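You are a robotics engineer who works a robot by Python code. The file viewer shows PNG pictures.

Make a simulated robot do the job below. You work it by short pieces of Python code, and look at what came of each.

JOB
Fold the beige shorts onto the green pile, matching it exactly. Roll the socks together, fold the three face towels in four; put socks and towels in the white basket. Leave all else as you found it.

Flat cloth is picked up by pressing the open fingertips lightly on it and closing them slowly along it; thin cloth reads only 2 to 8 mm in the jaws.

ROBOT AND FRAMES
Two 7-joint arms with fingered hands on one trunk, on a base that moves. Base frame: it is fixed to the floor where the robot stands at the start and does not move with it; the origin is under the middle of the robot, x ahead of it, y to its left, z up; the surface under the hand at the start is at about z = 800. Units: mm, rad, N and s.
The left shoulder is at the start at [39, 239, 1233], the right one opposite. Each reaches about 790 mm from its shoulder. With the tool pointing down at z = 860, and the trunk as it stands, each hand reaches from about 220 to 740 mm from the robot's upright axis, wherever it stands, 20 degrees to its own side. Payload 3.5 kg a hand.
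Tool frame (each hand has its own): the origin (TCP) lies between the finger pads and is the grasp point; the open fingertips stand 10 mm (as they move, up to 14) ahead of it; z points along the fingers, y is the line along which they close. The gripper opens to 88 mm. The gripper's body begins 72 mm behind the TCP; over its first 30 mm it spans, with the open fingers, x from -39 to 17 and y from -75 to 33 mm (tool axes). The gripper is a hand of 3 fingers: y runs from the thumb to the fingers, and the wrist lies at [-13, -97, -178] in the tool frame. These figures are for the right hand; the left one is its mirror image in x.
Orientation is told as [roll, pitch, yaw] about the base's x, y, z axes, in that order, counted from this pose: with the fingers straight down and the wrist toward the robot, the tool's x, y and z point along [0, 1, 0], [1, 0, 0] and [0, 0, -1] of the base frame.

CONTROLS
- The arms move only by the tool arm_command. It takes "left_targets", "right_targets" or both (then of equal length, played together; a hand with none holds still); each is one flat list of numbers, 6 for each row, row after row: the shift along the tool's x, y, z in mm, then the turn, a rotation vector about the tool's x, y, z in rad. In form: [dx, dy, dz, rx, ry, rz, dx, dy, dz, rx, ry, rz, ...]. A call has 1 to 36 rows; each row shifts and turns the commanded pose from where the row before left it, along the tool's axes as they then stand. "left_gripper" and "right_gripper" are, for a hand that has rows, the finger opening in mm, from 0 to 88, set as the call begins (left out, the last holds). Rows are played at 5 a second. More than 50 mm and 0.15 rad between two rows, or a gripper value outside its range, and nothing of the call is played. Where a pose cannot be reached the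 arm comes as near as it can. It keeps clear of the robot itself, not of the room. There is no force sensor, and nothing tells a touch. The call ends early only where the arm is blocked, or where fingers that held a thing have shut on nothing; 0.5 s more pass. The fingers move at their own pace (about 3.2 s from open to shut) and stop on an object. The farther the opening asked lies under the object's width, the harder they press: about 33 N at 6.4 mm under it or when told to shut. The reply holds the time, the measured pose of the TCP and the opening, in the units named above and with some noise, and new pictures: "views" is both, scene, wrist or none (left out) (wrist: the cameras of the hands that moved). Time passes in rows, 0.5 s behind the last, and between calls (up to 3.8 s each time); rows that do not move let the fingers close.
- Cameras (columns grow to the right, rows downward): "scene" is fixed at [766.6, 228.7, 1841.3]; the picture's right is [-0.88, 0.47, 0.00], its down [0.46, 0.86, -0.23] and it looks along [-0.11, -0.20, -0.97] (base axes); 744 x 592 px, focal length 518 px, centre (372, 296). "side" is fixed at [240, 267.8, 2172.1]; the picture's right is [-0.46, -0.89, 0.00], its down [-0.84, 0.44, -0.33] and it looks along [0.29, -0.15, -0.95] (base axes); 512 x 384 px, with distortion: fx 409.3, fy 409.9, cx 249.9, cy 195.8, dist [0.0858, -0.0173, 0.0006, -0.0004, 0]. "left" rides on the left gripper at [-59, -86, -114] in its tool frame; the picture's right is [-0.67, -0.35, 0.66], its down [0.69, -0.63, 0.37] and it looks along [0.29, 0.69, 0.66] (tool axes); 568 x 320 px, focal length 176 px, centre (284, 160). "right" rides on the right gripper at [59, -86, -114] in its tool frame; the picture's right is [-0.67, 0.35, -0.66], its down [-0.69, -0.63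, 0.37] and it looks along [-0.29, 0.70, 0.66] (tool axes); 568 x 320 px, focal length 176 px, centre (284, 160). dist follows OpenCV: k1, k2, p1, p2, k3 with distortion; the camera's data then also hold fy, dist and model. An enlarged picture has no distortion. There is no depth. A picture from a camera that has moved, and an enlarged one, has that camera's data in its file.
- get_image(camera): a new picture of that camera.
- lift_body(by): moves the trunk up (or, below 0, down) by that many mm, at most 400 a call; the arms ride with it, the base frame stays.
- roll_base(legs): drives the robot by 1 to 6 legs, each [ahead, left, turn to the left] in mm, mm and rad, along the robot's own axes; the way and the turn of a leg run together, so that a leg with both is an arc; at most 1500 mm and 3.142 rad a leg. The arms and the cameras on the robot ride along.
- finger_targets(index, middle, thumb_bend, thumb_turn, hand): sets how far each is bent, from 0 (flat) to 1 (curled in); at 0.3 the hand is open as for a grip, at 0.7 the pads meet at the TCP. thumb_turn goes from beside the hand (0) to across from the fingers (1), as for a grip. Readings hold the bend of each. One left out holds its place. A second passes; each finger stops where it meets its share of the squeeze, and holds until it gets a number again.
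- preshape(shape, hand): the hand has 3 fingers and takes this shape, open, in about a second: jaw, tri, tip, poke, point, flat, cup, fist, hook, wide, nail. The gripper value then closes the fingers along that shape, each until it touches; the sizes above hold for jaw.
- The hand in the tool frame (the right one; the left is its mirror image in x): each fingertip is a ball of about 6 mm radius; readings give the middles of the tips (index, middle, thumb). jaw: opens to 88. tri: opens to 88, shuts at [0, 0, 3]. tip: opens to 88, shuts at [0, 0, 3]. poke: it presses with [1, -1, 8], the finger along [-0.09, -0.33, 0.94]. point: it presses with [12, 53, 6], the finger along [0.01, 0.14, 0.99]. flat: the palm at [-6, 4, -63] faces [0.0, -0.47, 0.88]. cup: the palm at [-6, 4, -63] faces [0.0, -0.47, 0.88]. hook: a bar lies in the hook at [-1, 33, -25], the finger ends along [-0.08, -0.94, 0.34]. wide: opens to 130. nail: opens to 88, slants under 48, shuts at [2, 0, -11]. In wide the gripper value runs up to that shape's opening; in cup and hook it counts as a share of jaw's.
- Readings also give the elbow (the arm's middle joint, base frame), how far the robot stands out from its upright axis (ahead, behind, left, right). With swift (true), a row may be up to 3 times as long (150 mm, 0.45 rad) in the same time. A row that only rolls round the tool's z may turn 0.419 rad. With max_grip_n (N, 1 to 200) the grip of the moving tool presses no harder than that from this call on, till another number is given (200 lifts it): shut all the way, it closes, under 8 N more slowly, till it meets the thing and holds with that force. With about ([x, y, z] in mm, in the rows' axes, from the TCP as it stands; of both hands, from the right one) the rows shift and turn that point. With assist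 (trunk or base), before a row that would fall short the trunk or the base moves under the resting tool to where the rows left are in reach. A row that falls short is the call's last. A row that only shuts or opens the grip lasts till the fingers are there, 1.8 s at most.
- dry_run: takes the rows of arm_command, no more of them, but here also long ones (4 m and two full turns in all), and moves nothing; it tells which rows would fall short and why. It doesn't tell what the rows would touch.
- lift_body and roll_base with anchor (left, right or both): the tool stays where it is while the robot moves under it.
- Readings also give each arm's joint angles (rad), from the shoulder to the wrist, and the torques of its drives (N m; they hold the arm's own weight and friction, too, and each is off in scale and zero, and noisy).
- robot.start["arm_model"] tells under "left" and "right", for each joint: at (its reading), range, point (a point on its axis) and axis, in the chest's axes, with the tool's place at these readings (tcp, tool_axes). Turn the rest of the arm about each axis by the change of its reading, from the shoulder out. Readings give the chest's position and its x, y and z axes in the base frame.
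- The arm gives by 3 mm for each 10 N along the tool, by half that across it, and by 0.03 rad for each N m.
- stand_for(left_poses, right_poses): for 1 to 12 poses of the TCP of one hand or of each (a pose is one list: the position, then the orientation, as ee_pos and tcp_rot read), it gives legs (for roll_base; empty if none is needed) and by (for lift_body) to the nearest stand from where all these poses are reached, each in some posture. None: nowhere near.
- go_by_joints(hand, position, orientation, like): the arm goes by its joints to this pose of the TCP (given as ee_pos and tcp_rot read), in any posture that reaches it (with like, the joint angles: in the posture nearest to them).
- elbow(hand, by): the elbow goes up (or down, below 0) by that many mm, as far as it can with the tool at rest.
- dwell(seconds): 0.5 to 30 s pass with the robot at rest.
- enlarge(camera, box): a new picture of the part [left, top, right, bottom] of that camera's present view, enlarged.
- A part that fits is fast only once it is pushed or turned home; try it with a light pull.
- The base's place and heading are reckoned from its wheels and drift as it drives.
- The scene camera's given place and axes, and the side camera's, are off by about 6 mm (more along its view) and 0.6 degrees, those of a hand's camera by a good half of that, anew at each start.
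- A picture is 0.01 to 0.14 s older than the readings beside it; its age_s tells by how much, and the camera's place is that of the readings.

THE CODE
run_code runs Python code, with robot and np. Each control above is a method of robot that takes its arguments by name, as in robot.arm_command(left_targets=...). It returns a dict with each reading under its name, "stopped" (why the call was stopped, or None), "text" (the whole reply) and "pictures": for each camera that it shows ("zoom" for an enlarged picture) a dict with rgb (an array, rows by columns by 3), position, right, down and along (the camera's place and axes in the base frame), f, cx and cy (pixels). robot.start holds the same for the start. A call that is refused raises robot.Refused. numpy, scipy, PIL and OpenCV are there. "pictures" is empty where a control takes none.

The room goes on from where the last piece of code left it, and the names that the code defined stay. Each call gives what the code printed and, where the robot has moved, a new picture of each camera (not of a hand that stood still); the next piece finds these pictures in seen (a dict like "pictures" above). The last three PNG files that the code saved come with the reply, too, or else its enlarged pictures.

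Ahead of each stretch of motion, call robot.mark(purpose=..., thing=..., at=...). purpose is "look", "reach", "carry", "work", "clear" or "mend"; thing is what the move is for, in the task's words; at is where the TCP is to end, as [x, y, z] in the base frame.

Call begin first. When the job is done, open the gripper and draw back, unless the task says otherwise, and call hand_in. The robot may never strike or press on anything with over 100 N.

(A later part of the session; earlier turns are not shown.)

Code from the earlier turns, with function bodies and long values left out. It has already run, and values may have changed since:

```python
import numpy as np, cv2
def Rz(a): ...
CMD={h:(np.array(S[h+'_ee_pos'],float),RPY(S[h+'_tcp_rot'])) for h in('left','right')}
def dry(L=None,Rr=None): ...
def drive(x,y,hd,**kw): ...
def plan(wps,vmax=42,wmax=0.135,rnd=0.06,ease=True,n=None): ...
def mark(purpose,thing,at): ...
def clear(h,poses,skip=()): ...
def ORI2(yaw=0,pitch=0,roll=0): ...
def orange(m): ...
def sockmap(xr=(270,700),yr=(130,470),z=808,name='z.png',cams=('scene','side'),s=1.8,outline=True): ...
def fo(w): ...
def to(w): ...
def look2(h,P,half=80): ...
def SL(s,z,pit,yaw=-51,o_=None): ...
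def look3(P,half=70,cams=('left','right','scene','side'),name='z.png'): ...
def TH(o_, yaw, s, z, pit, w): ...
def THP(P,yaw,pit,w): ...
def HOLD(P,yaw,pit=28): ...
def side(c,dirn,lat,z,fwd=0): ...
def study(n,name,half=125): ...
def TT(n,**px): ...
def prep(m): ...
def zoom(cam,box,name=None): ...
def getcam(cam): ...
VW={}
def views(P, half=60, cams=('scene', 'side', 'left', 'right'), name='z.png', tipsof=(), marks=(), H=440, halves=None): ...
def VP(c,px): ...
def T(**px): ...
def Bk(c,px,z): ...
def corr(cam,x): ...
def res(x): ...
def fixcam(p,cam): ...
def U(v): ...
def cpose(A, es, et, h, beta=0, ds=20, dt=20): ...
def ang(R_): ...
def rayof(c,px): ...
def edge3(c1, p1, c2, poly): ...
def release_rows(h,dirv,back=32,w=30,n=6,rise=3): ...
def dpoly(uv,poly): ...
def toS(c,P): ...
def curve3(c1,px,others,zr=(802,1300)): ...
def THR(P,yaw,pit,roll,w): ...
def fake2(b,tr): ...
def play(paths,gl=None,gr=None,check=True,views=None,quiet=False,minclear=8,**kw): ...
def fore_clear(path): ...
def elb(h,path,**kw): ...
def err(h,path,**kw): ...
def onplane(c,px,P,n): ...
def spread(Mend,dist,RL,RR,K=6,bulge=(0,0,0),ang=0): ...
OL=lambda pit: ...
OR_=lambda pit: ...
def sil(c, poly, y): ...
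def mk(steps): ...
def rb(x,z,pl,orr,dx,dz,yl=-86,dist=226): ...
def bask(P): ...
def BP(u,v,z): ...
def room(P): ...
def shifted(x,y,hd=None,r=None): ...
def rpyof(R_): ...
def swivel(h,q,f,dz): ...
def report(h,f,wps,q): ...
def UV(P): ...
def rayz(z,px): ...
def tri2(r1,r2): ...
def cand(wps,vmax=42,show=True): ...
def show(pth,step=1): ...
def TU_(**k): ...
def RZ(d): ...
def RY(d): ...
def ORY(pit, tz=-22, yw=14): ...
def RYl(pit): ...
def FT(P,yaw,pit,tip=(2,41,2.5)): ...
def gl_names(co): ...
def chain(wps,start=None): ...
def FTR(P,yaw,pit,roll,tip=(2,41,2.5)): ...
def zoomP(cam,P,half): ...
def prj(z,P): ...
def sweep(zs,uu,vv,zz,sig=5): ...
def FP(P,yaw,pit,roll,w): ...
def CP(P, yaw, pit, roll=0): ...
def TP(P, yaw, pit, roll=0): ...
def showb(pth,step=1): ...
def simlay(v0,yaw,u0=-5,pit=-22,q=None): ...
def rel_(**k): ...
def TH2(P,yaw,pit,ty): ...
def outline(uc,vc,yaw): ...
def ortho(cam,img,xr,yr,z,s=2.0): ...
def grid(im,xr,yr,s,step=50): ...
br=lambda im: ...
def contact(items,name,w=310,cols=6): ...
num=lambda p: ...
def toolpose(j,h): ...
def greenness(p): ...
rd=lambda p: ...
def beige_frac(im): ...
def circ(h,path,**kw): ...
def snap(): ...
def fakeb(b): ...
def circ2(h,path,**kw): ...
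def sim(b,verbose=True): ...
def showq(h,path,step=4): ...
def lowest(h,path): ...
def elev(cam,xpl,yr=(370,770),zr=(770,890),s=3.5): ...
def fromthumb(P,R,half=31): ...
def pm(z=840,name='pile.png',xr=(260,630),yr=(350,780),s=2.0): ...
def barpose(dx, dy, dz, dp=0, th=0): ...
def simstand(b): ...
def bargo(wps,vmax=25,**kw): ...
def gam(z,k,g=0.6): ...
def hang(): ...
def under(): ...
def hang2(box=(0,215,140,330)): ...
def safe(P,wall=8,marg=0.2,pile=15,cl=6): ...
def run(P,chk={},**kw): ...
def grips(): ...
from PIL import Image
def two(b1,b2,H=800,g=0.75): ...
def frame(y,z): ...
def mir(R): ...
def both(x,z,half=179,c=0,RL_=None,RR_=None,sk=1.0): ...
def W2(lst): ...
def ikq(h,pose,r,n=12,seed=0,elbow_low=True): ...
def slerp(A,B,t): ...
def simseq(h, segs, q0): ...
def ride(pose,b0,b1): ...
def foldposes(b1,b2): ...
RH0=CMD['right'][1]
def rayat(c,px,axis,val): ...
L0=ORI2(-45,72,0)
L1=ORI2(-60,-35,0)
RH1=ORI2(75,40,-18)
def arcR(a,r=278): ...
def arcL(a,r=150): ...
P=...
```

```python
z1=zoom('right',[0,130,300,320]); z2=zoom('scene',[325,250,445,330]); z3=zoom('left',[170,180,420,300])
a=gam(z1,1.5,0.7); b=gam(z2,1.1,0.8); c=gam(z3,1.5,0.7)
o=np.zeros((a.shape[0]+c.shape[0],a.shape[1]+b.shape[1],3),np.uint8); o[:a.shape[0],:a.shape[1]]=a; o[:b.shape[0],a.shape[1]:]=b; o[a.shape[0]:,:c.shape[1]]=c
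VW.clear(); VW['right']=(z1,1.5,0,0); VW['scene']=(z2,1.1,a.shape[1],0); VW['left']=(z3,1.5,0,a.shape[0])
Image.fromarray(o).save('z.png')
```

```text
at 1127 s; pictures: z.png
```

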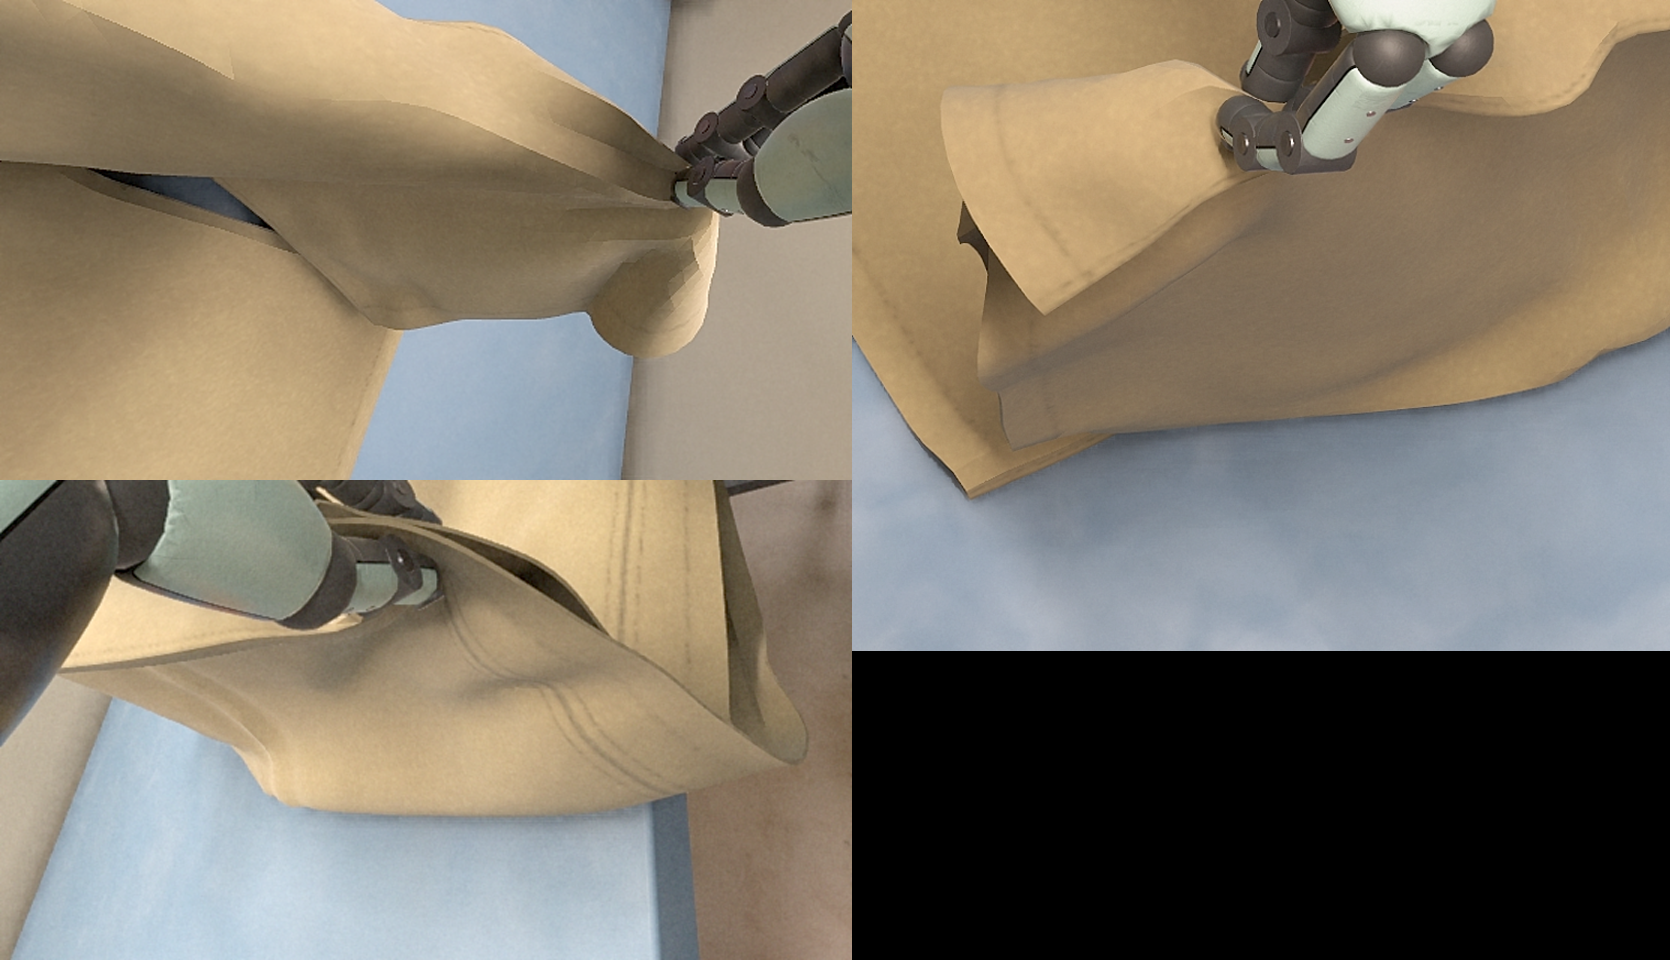

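```python
mark('mend','beige shorts',[637,-235,826])
wR=[((641,2,1050),slerp(RH0,RH1,0.35)),((640,-45,1003),slerp(RH0,RH1,0.45)),((639,-120,932),slerp(RH0,RH1,0.65)),((638,-190,872),slerp(RH0,RH1,0.85))]
wL=[((292,-20,930),slerp(L0,L1,0.58)),((292,-52,908),slerp(L0,L1,0.66)),((293,-92,875),slerp(L0,L1,0.78)),((293,-124,845),slerp(L0,L1,0.9))]
P=plan({'left':wL,'right':wR},vmax=[12,16,20,20],wmax=0.09)
print([round(np.linalg.norm(a[0]-b[0])) for a,b in zip(P['left'],P['right'])])
run(P)
pm(z=803,xr=(220,800),yr=(-330,120),s=1.6)
```

```text
[373, 372, 371, 369, 367, 365, 363, 361, 358, 356, 355, 353, 352, 351, 351, 351, 352, 352, 352]
left 19 ({'wall': 336, 'table': 186, 'pile': 233}, 'marg', [1.85, 0.47, 1.32, 0.32, 1.4, 1.05, 2.32], 'dist', 320, 442) 0.2 (75, 18, 'knuckle', 'table')
right 19 ({'wall': 740, 'table': 72, 'pile': 467}, 'marg', [1.42, 1.15, 1.95, 0.83, 0.8, 1.58, 1.74], 'dist', 434, 472) 0.3 (68, 18, 'thumb', 'table')
t 1131.7 stopped None base [-16.7, -161.4, 0.51] chest [-14.7, -164.7, 1191.2]
left [293.0, -124.5, 845.4] err [ 0.  -0.5  0.4] rpy [  1.3  24.2 -58.6] w 0.0 elbow [154.0, 146.0, 1025.0] tips [[-6.4, 1.4, 3.3], [10.9, 1.0, 2.7], [2.6, -8.0, 2.9]]
right [638.3, -190.4, 872.5] err [ 0.3 -0.4  0.5] rpy [-19.2 -33.6  74.9] w 0.0 elbow [316.0, -517.1, 1008.0] tips [[6.9, 2.1, 4.0], [-7.6, 2.2, 4.7], [1.2, -7.8, 3.5]]
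left tq [10.68, -1.34, 5.13, 2.9, 0.08, 0.21, -0.08] q [1.082, 0.08, -1.246, 1.663, 1.471, -1.806, 0.689]
right tq [5.89, 5.46, 4.87, 3.11, 0.4, 0.34, 0.26] q [0.262, 0.923, -0.274, 1.529, 1.99, -0.426, -1.194]
at 1132 s; pictures: scene, right, left, side, pile.png
```

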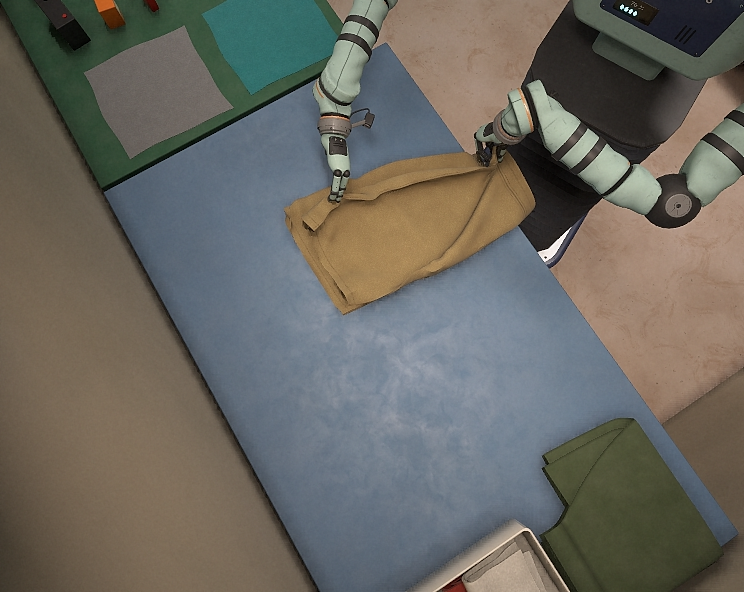

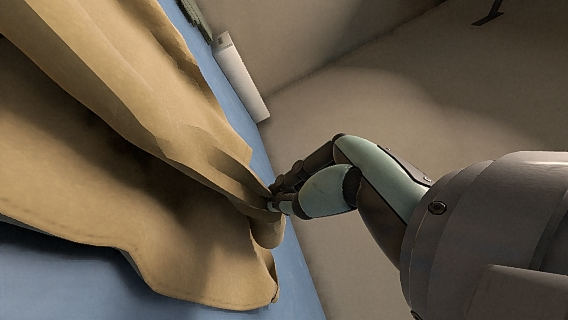

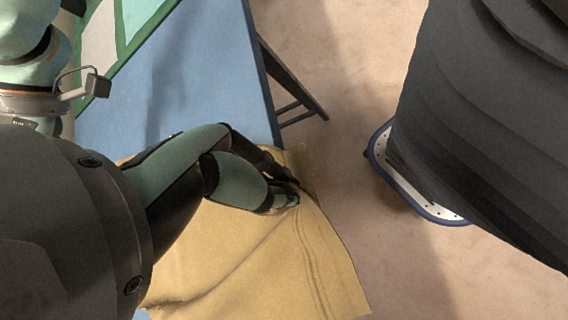

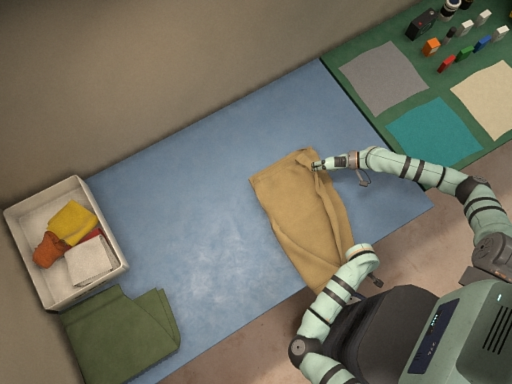

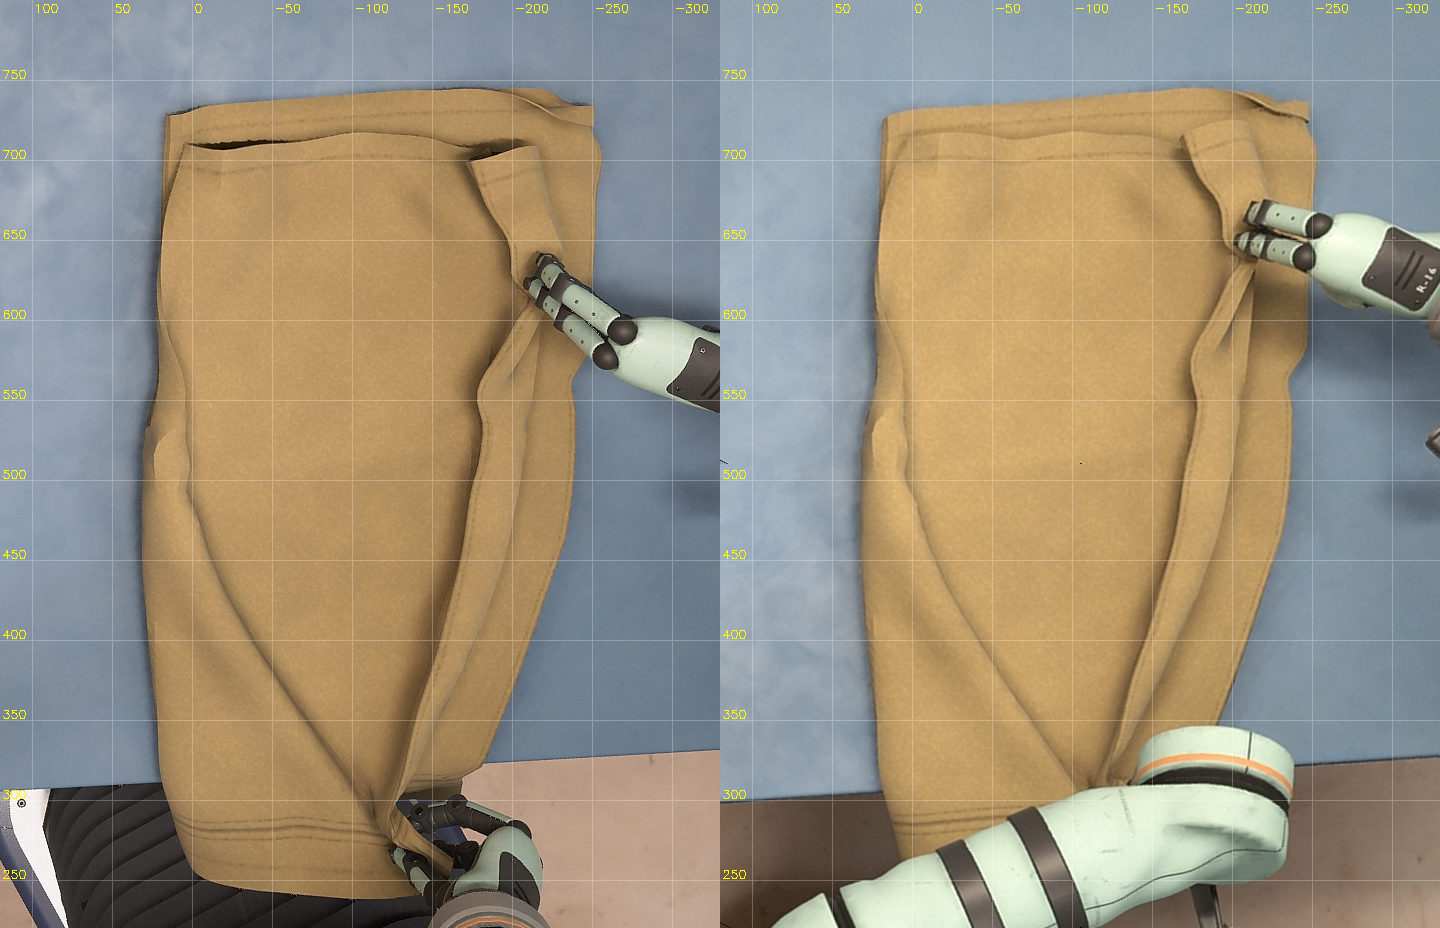

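```python
RH1=ORI2(75,36,-18)
mark('mend','beige shorts',[657,-228,829])
wR=[((655,-208,858),RH1),((658,-228,830),RH1)]
wL=[((302,-135,836),slerp(L0,L1,0.95)),((304,-146,823),L1)]
P=plan({'left':wL,'right':wR},vmax=10,wmax=0.06)
print([round(np.linalg.norm(a[0]-b[0])) for a,b in zip(P['left'],P['right'])])
run(P)
pm(z=806,xr=(220,800),yr=(-330,120),s=1.6)
```

```text
[353, 355, 358, 360, 362, 362, 363, 363, 363]
left 9 ({'wall': 522, 'table': 172, 'pile': 263}, 'marg', [1.81, 0.28, 1.27, 0.87, 1.3, 0.99, 2.32], 'dist', 443, 499) 0.2 (43, 8, 'knuckle', 'table')
right 9 ({'wall': 857, 'table': 71, 'pile': 526}, 'marg', [1.41, 1.14, 2.31, 1.01, 0.61, 2.12, 1.49], 'dist', 469, 512) 0.4 (24, 8, 'thumb', 'table')
t 1134.0 stopped None base [-16.7, -161.4, 0.51] chest [-15.1, -165.0, 1192.0]
left [304.4, -145.6, 823.4] err [0.4 0.4 0.4] rpy [  0.   34.6 -60.2] w 0.0 elbow [188.0, 93.0, 1066.0] tips [[-6.4, 1.4, 3.3], [10.9, 1.0, 2.7], [2.6, -8.0, 2.9]]
right [657.9, -227.7, 831.0] err [-0.1  0.3  1. ] rpy [-18.2 -36.   75.1] w 0.0 elbow [302.0, -486.0, 974.0] tips [[6.9, 2.1, 4.0], [-7.6, 2.2, 4.7], [1.2, -7.8, 3.5]]
left tq [10.16, -1.42, 5.46, 2.11, 0.07, 0.14, -0.12] q [1.274, -0.087, -1.407, 1.34, 1.634, -1.726, 0.648]
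right tq [5.84, 6.42, 3.97, 3.97, 0.39, 0.47, 0.23] q [0.258, 0.744, -0.066, 1.251, 2.243, -0.733, -1.503]
at 1134 s; pictures: scene, right, left, side, pile.png
```

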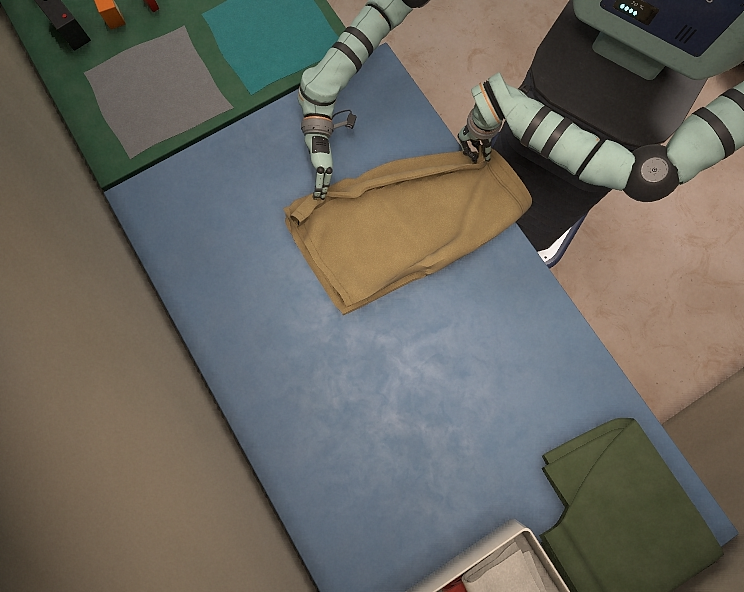

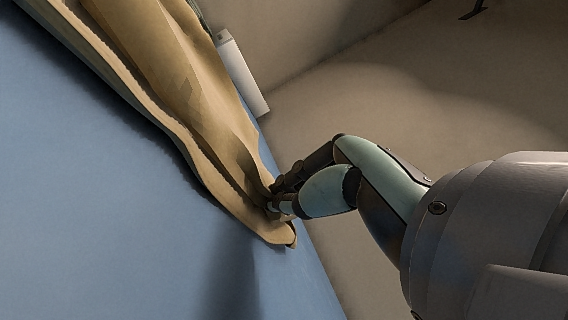

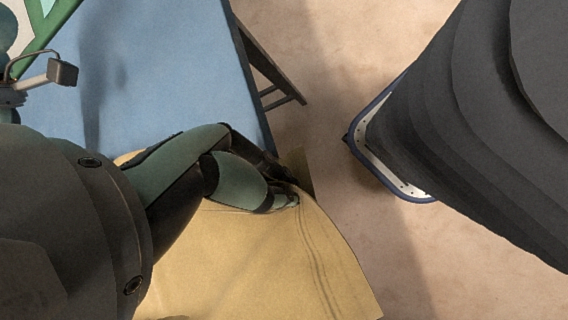

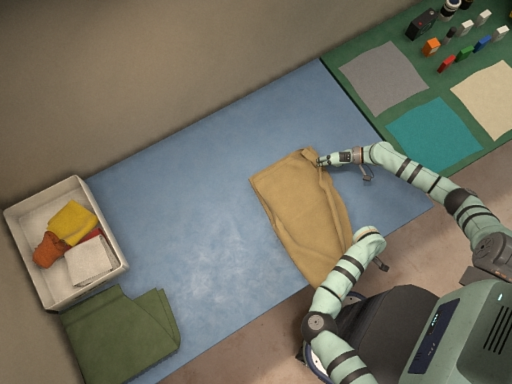

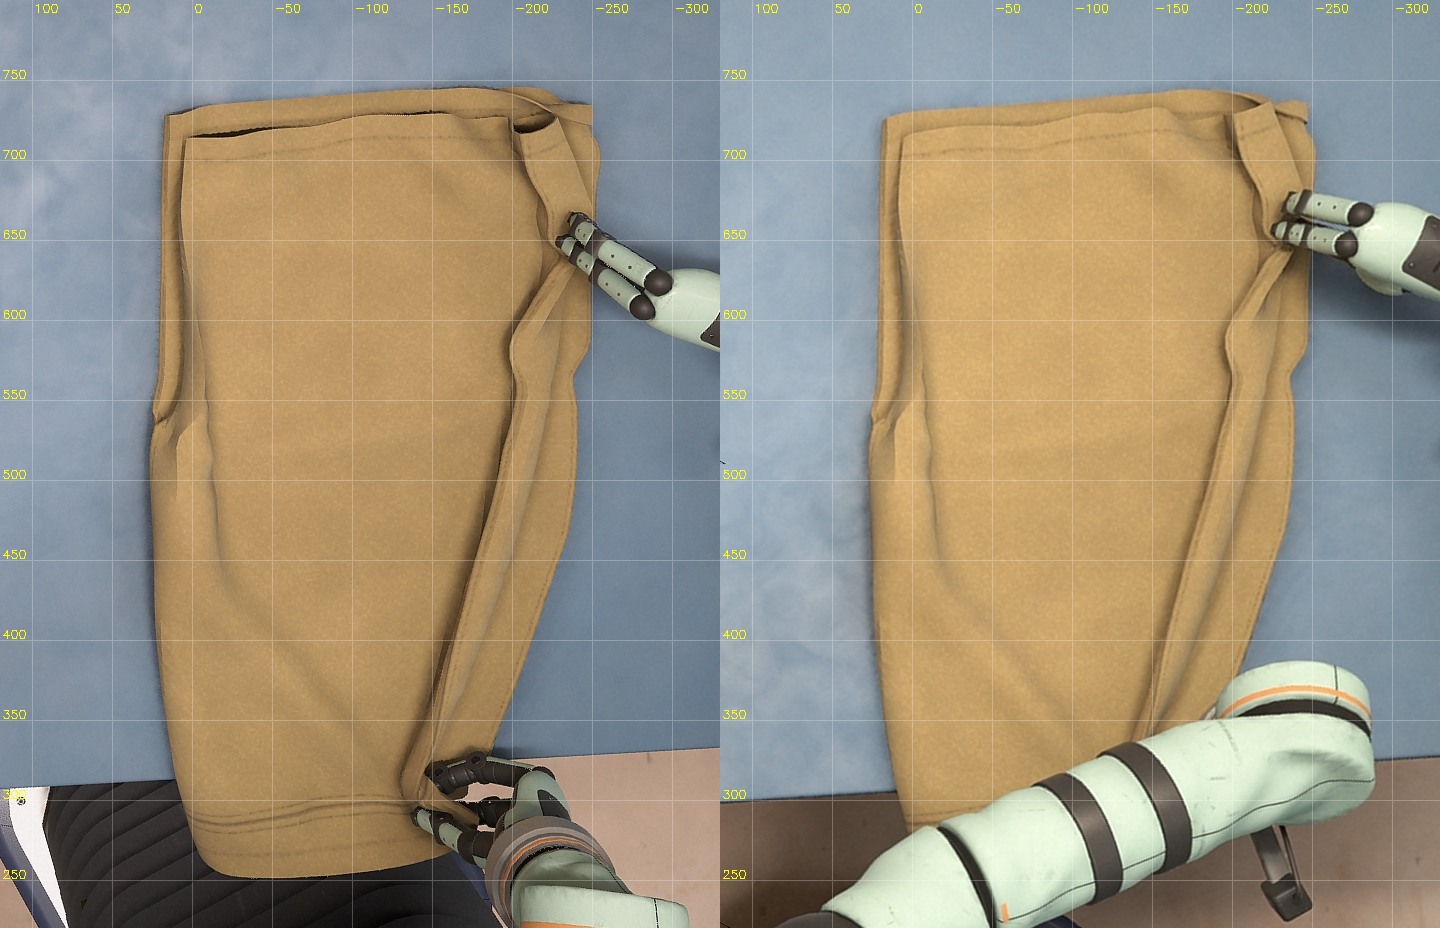

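```python
pR=np.array([668,-224,829.]); pL=np.array([311,-143,823.])
run(plan({'left':[(pL,L1)],'right':[(pR,RH1)]},vmax=5))
mark('mend','beige shorts',[660,-290,880])
P=plan({'left':[(pL+[0,-1,1],L1),(pL+[-2,-18,12],L1),(pL+[-6,-28,55],slerp(L0,L1,0.85))],'right':[(pR+[0,-1,1],RH1),(pR+[0,-30,6],RH1),(pR+[-8,-62,50],RH1)]},vmax=[0.35,8,18])
run(P,gl=26,gr=26)
pm(z=806,xr=(220,800),yr=(-330,120),s=1.6)
```

```text
left 4 ({'wall': 586, 'table': 173, 'pile': 309}, 'marg', [1.69, 0.3, 1.16, 1.2, 1.23, 1.14, 2.37], 'dist', 500, 504) 0.0 (43, 3, 'knuckle', 'table')
right 4 ({'wall': 913, 'table': 73, 'pile': 573}, 'marg', [1.42, 1.12, 2.5, 1.14, 0.61, 2.1, 1.48], 'dist', 514, 521) 0.1 (23, 2, 'thumb', 'table')
t 1135.1 stopped None base [-16.7, -161.4, 0.51] chest [-14.7, -165.1, 1191.5]
left [310.9, -143.4, 823.6] err [-0.1 -0.4  0.6] rpy [  0.   34.7 -60.2] w 0.0 elbow [199.0, 93.0, 1090.0] tips [[-6.4, 1.4, 3.3], [10.9, 1.0, 2.7], [2.6, -8.0, 2.9]]
right [668.3, -224.4, 829.3] err [ 0.3 -0.4  0.3] rpy [-18.2 -35.9  75.1] w 0.0 elbow [311.0, -477.0, 974.0] tips [[6.9, 2.1, 4.0], [-7.6, 2.2, 4.7], [1.2, -7.8, 3.5]]
left tq [11.27, 0.31, 4.92, 1.21, 0.11, 0.14, -0.12] q [1.377, -0.079, -1.491, 1.316, 1.698, -1.602, 0.613]
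right tq [6.37, 6.31, 3.98, 3.78, 0.46, 0.46, 0.2] q [0.3, 0.733, -0.07, 1.194, 2.25, -0.757, -1.515]
left 13 ({'wall': 545, 'table': 173, 'pile': 286}, 'marg', [1.56, 0.28, 1.07, 0.88, 1.14, 1.24, 2.24], 'dist', 444, 505) 0.4 (43, 0, 'knuckle', 'table')
right 13 ({'wall': 918, 'table': 75, 'pile': 577}, 'marg', [1.33, 1.13, 2.5, 1.14, 0.52, 2.04, 1.48], 'dist', 498, 521) 0.4 (23, 0, 'thumb', 'table')
t 1138.9 stopped None base [-16.7, -161.4, 0.51] chest [-14.4, -165.1, 1190.7]
left [305.3, -171.0, 878.7] err [0.3 0.  0.7] rpy [  2.1  18.9 -57.6] w 27.9 elbow [203.0, 133.0, 1117.0] tips [[-5.1, 19.7, 3.0], [9.0, 18.0, 2.3], [-0.1, -19.6, 2.0]]
right [660.3, -286.3, 879.6] err [ 0.3 -0.3  0.6] rpy [-18.3 -35.9  75.1] w 26.5 elbow [297.0, -532.0, 1004.0] tips [[4.8, 18.2, 2.5], [-9.3, 19.0, 2.6], [0.1, -20.1, 2.8]]
left tq [10.72, 0.84, 5.63, 1.21, -0.17, 0.21, -0.18] q [1.447, 0.066, -1.447, 1.648, 1.534, -1.405, 0.777]
right tq [4.92, 6.43, 4.19, 3.17, 0.62, 0.12, 0.23] q [0.164, 0.902, 0.01, 1.347, 2.347, -0.799, -1.414]
at 1140 s; pictures: scene, right, left, side, pile.png
```

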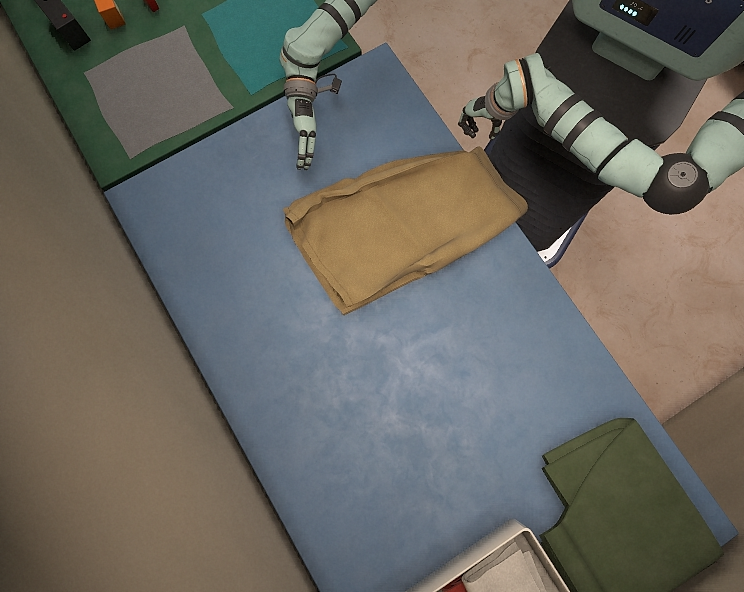

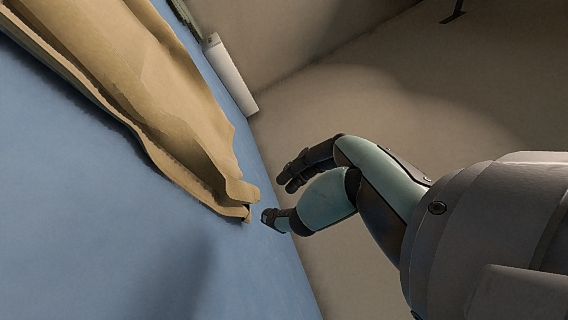

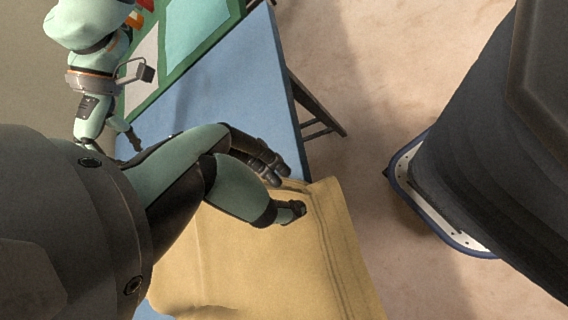

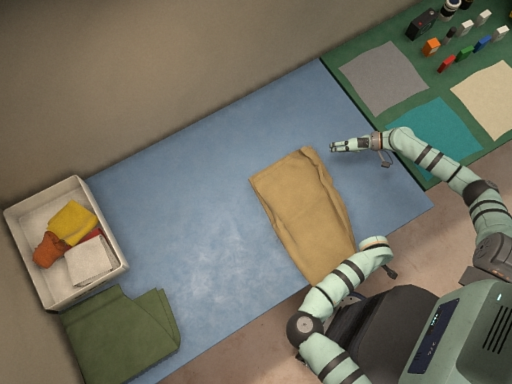

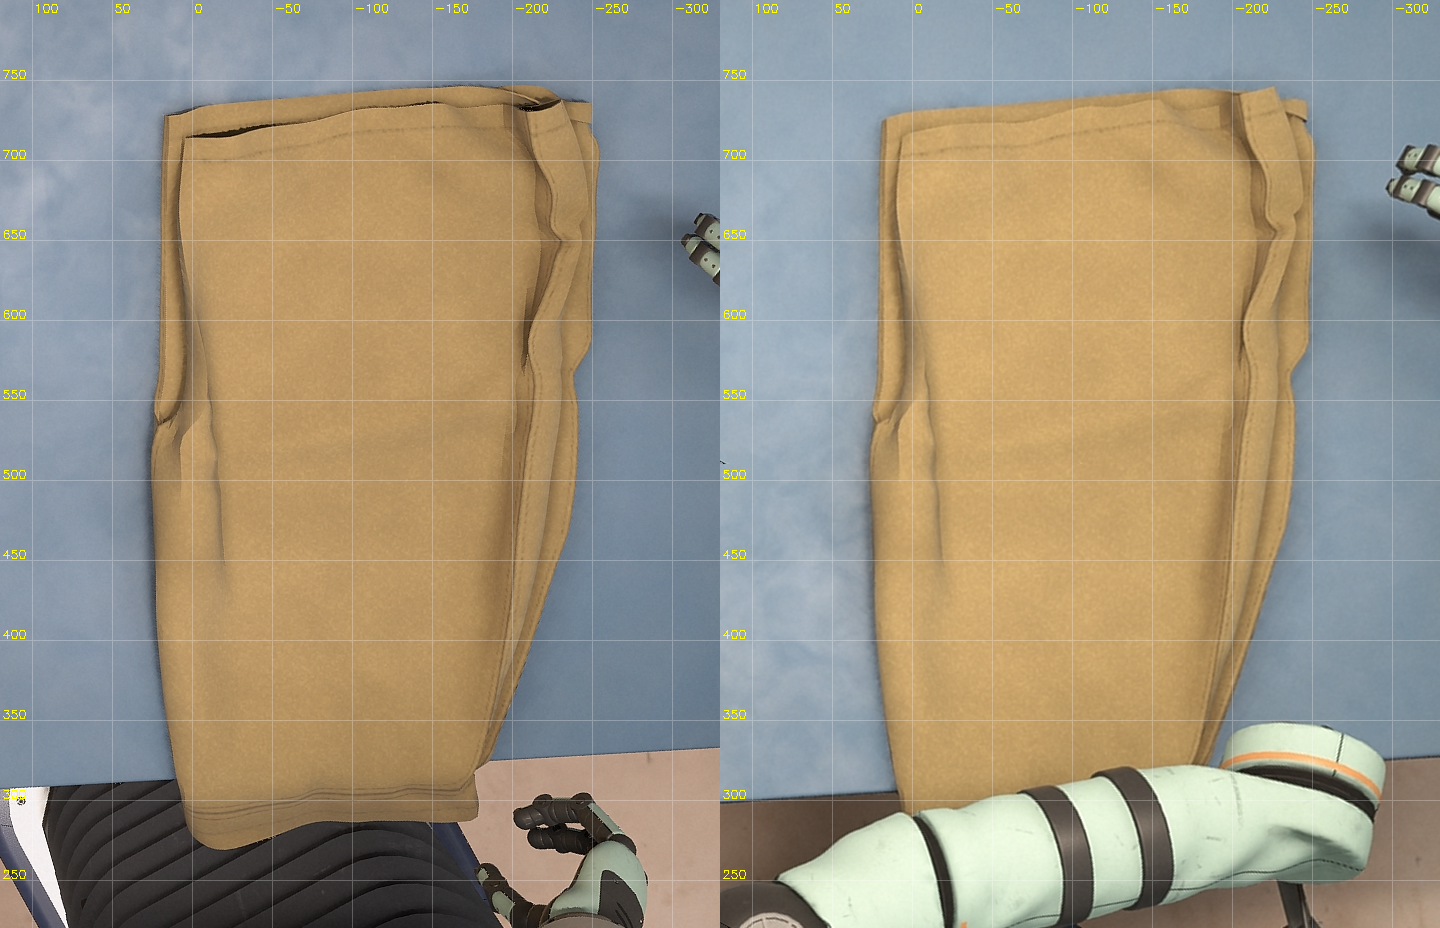

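```python
RB=ORI2(78,14,-14)
mark('mend','beige shorts',[595,-268,821])
P=plan({'right':[((610,-205,868),RB),((592,-178,850),RB),((592,-183,823),RB),((594,-225,823),RB),((596,-270,821),RB),((600,-290,850),RB)]},vmax=[30,20,10,12,12,18])
run(P,gr=0)
pm(z=806,xr=(220,800),yr=(-330,120),s=1.6)
```

```text
right 19 ({'wall': 816, 'table': 70, 'pile': 496}, 'marg', [1.33, 1.29, 1.87, 0.85, 0.55, 2.09, 1.62], 'dist', 439, 493) 0.3 (39, 14, 'thumb', 'table')
t 1143.6 stopped None base [-16.7, -161.4, 0.51] chest [-14.8, -165.4, 1191.7]
right [601.0, -290.8, 850.8] err [ 1.  -0.8  0.8] rpy [-14.2 -14.1  78.1] w 0.0 elbow [315.0, -575.0, 1088.0] tips [[6.0, 4.9, 3.5], [-10.2, 0.8, 2.9], [-0.6, -2.5, 0.1]]
right tq [4.53, 6.61, 4.98, 1.4, 0.38, 0.23, 0.27] q [0.166, 1.255, -0.37, 1.607, 2.065, -0.593, -1.019]
at 1144 s; pictures: scene, right, side, pile.png
```

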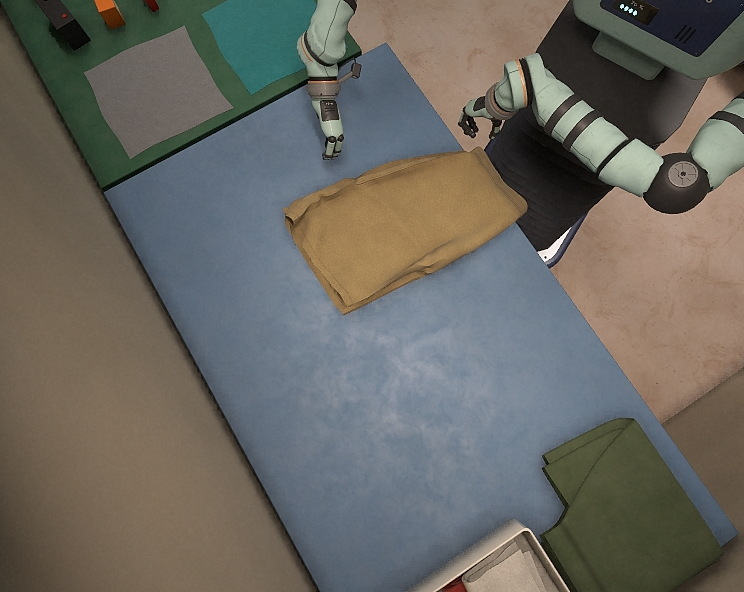

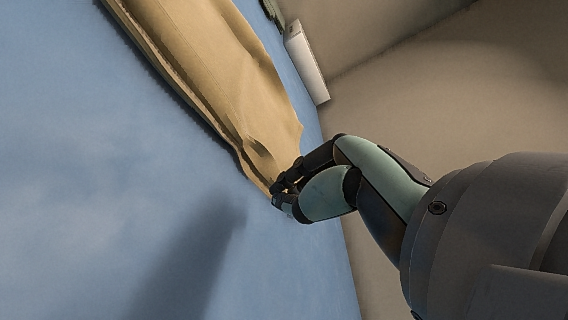

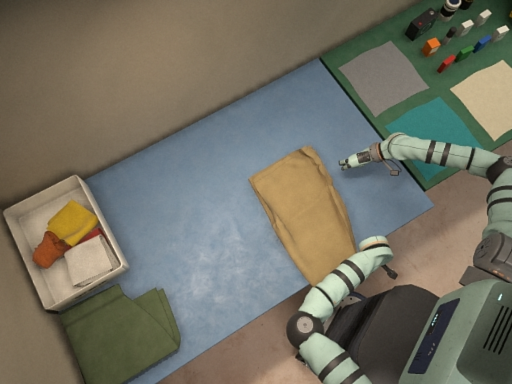

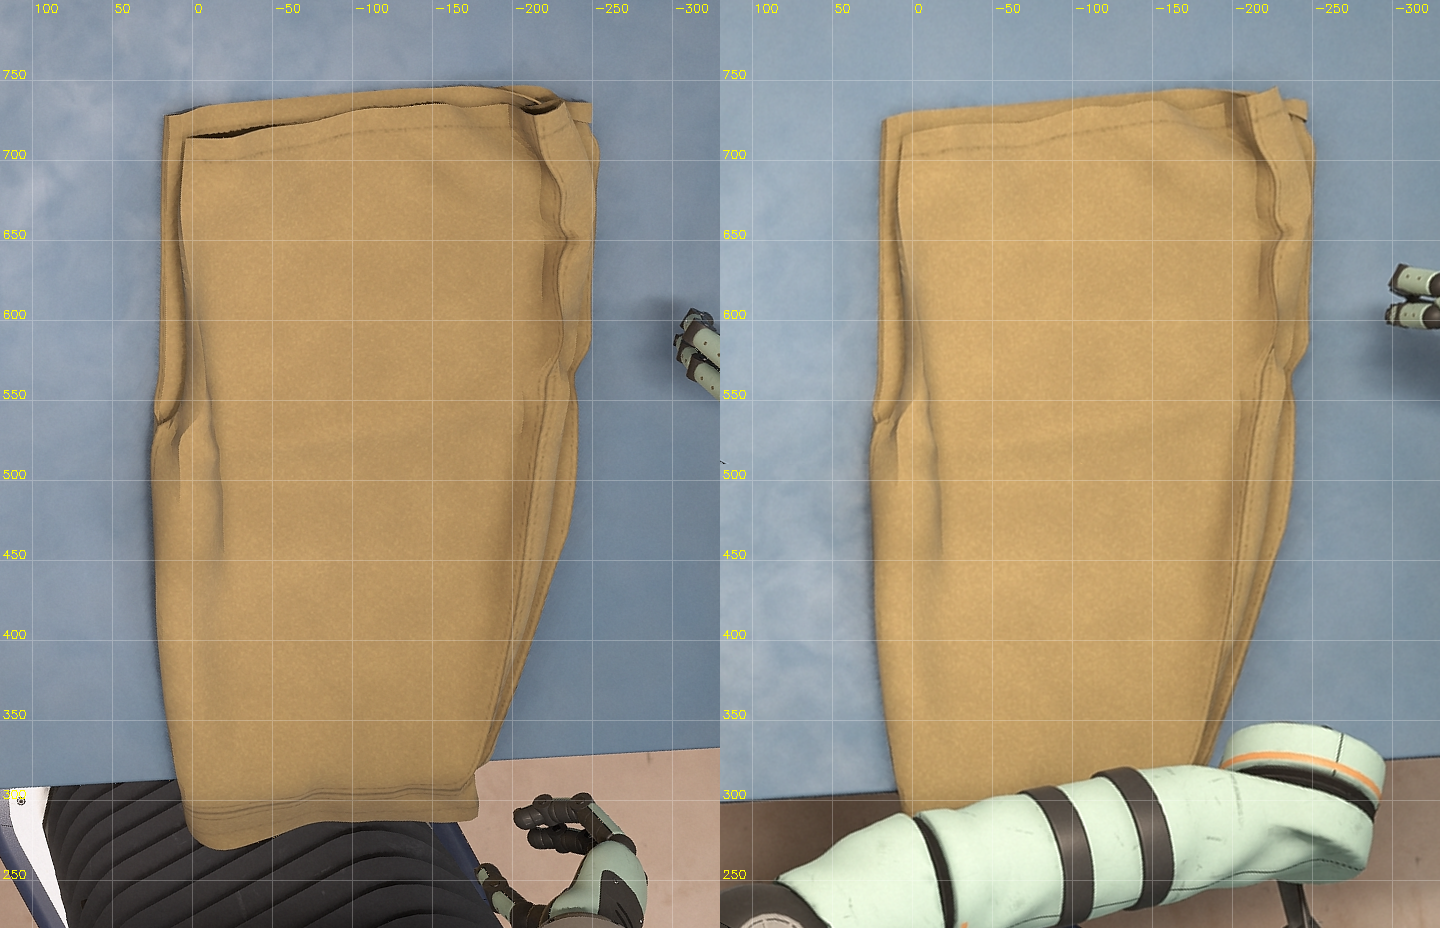

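```python
z1=zoom('scene',[275,145,415,245]); z2=zoom('side',[290,135,370,235]); z3=zoom('right',[130,20,320,220])
a=gam(z1,1.3,0.9); b=gam(z2,1.9,0.9); c=gam(z3,2.2,0.8)
o=np.zeros((a.shape[0]+c.shape[0],a.shape[1]+b.shape[1],3),np.uint8); o[:a.shape[0],:a.shape[1]]=a; o[:b.shape[0],a.shape[1]:]=b; o[a.shape[0]:,:c.shape[1]]=c
VW.clear(); VW['scene']=(z1,1.3,0,0); VW['side']=(z2,1.9,a.shape[1],0); VW['right']=(z3,2.2,0,a.shape[0])
Image.fromarray(o).save('z.png'); print(o.shape)
```

```text
(1474, 1940, 3)
at 1144 s; pictures: z.png
```

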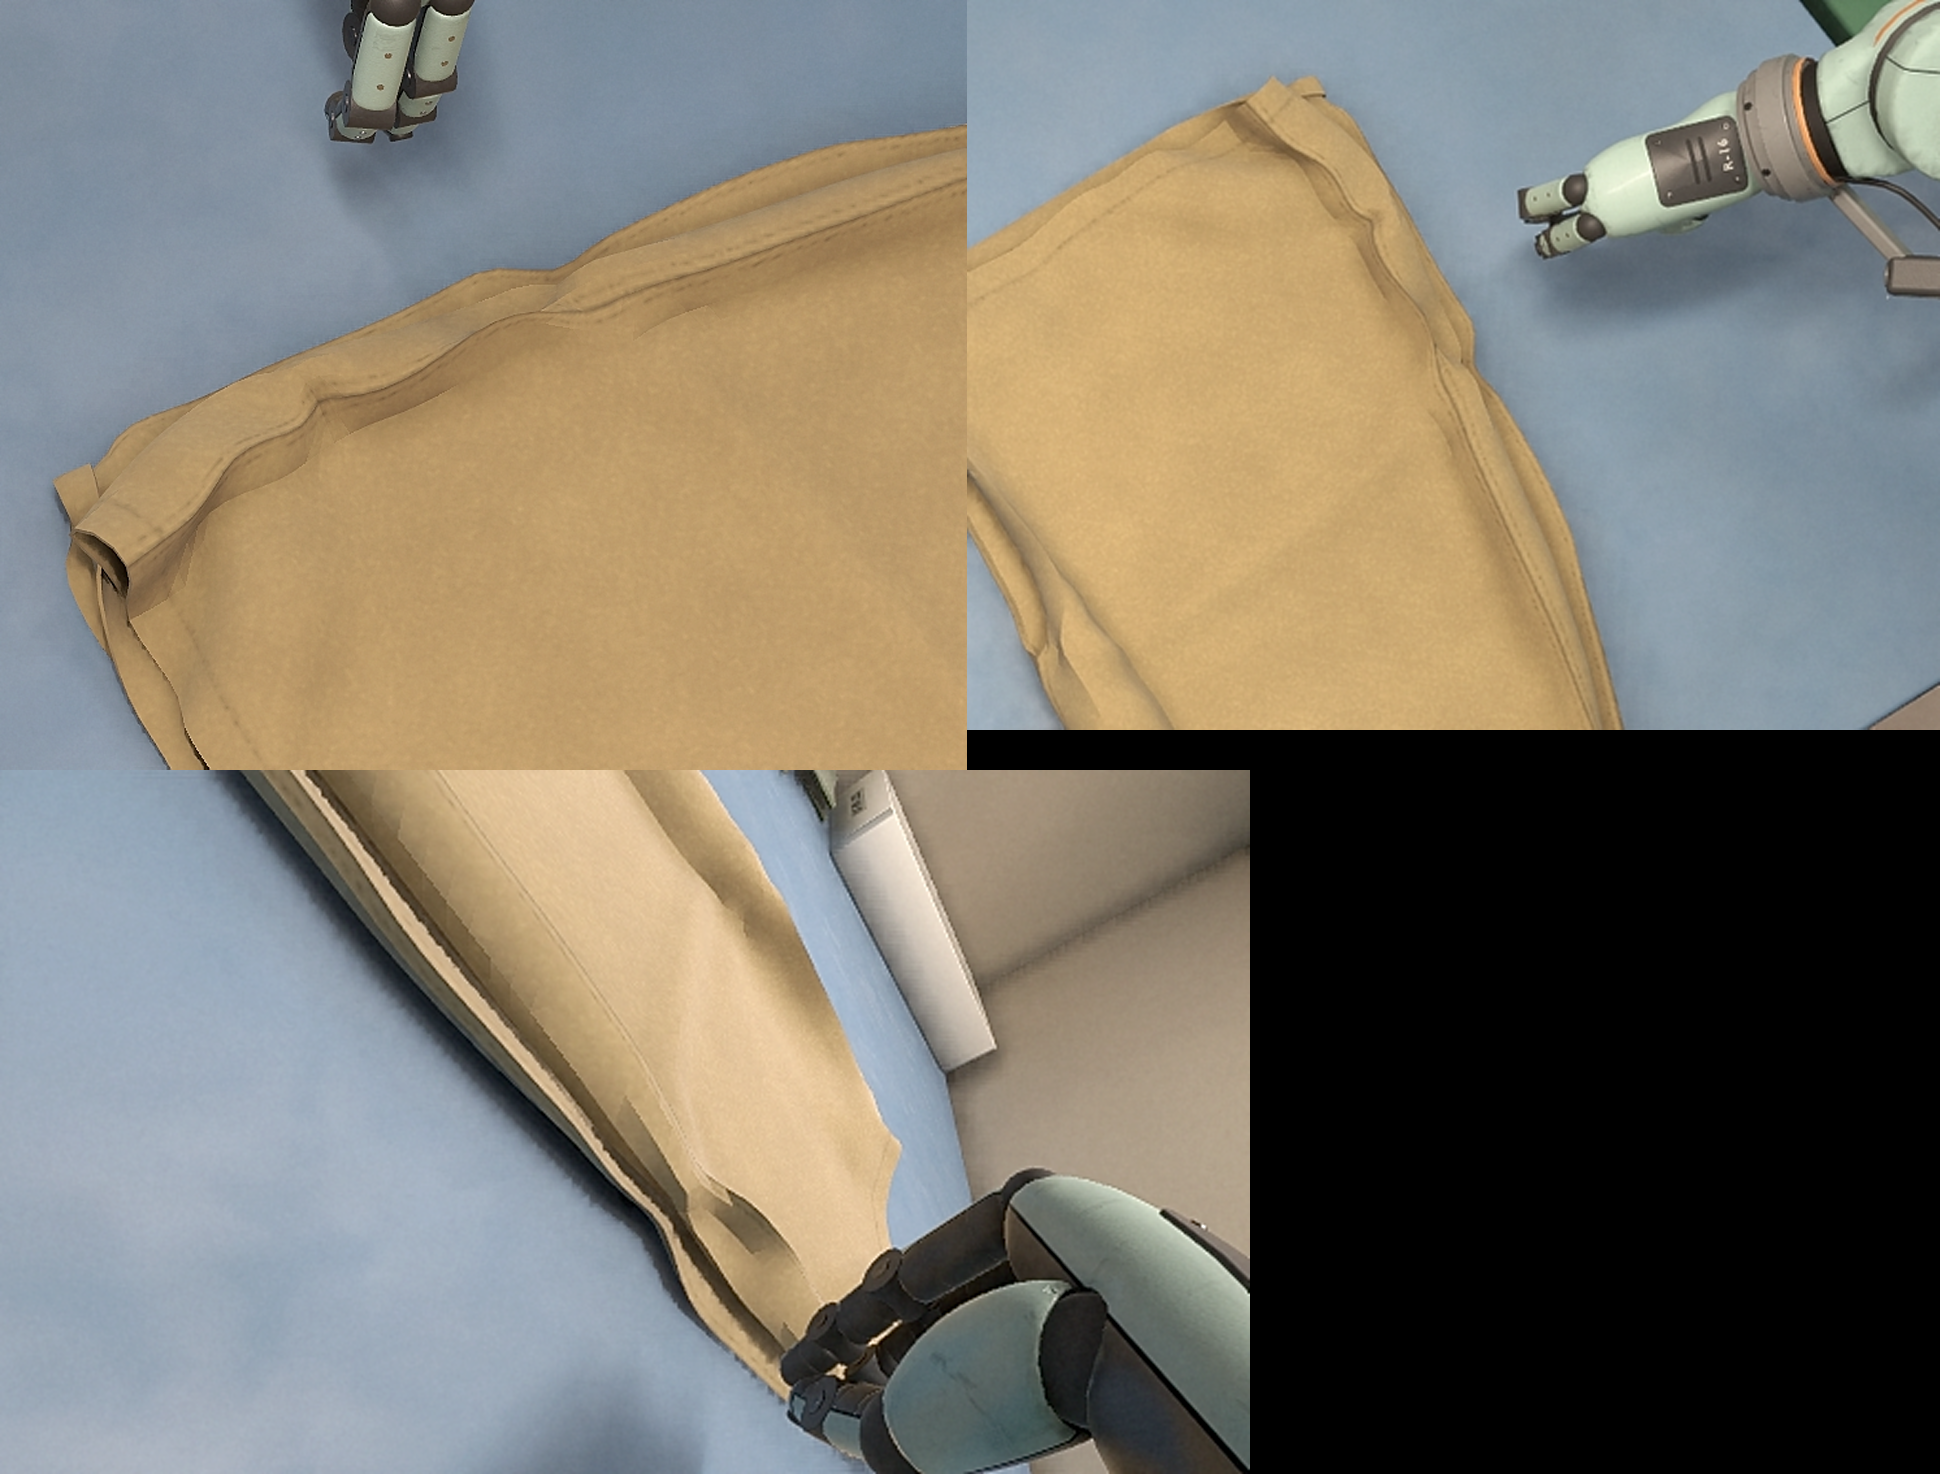

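```python
mark('mend','beige shorts',[240,-12,795])
drive(-290,-105,3)
LP=ORI2(-12,72,0); RP=ORI2(18,72,0)
gl2=np.array([290,-18,795.]); gr2=np.array([298,-157,795.])
preL=gl2-Rz(-12)@[62,0,0]; preR=gr2-Rz(18)@[62,0,0]
wL=[((60,-130,860),slerp(CMD['left'][1],LP,0.4)),((160,-10,810),slerp(CMD['left'][1],LP,0.85)),(preL,LP)]
wR=[((200,-380,835),slerp(CMD['right'][1],RP,0.4)),((205,-240,805),slerp(CMD['right'][1],RP,0.85)),(preR,RP)]
P=plan({'left':wL,'right':wR},vmax=[42,42,25])
for h in P: print(h,circ2(h,P[h]),err(h,P[h]),clear(h,P[h]),elb(h,P[h]))
print(dry(L=P['left'],Rr=P['right']))
```

```text
t 1146.0 stopped None base [-291.5, -110.0, 0.042] chest [-292.2, -110.0, 1191.7]
left [-8.4, -258.5, 879.0] err [0. 0. 0.] rpy [  2.2  19.  -84.3] w 27.9 elbow [38.0, 59.0, 1118.0] tips [[-5.1, 19.7, 3.0], [9.0, 18.0, 2.3], [-0.1, -19.6, 2.0]]
right [202.2, -498.3, 851.7] err [0. 0. 0.] rpy [-14.3 -14.2  51.4] w 0.0 elbow [-180.0, -625.0, 1088.0] tips [[6.0, 4.9, 3.5], [-10.2, 0.8, 2.9], [-0.1, -2.1, 1.1]]
left ({'wall': 354, 'table': 255, 'pile': 324}, 'marg', [1.52, 0.49, 1.08, 0.35, 1.3, 1.47, 0.12], 'dist', 326, 530) 0.3 (116, 16, 'knuckle', 'table') ('elbow end', [-136.0, 207.0, 924.0], 'q', [0.47, 0.35, -1.06, 1.11, -1.57, -1.22, 2.88], 'min clear', [('table', (215, 16, 'w')), ('pile', (351, 5, 'elbow'))])
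right ({'wall': 822, 'table': 258, 'pile': 612}, 'marg', [1.1, 0.1, 2.19, 0.76, 0.22, 1.9, 0.51], 'dist', 420, 531) 0.2 (115, 16, 'knuckle', 'table') ('elbow end', [-194.0, -260.0, 903.0], 'q', [0.2, -0.3, 0.27, 1.1, 2.64, -0.96, -2.5], 'min clear', [('table', (214, 16, 'w')), ('table2', (307, 0, 'w'))])
right hand would fall short: row 16, 17 (row 16: the arm would meet the robot's body; short by 4.0 mm and 0.0 rad; another posture of the arm reaches the last pose; with assist the robot looks for a place from which the rows are in reach)
left fingertips at the last pose, as now bent (base frame): [[239.0, -12.0, 813.0], [241.0, 2.0, 812.0], [227.0, -5.0, 776.0]]
right fingertips at the last pose, as now bent (base frame): [[243.0, -169.0, 797.0], [246.0, -185.0, 794.0], [240.0, -177.0, 791.0]]
at 1146 s; pictures: scene, right, left, side
```

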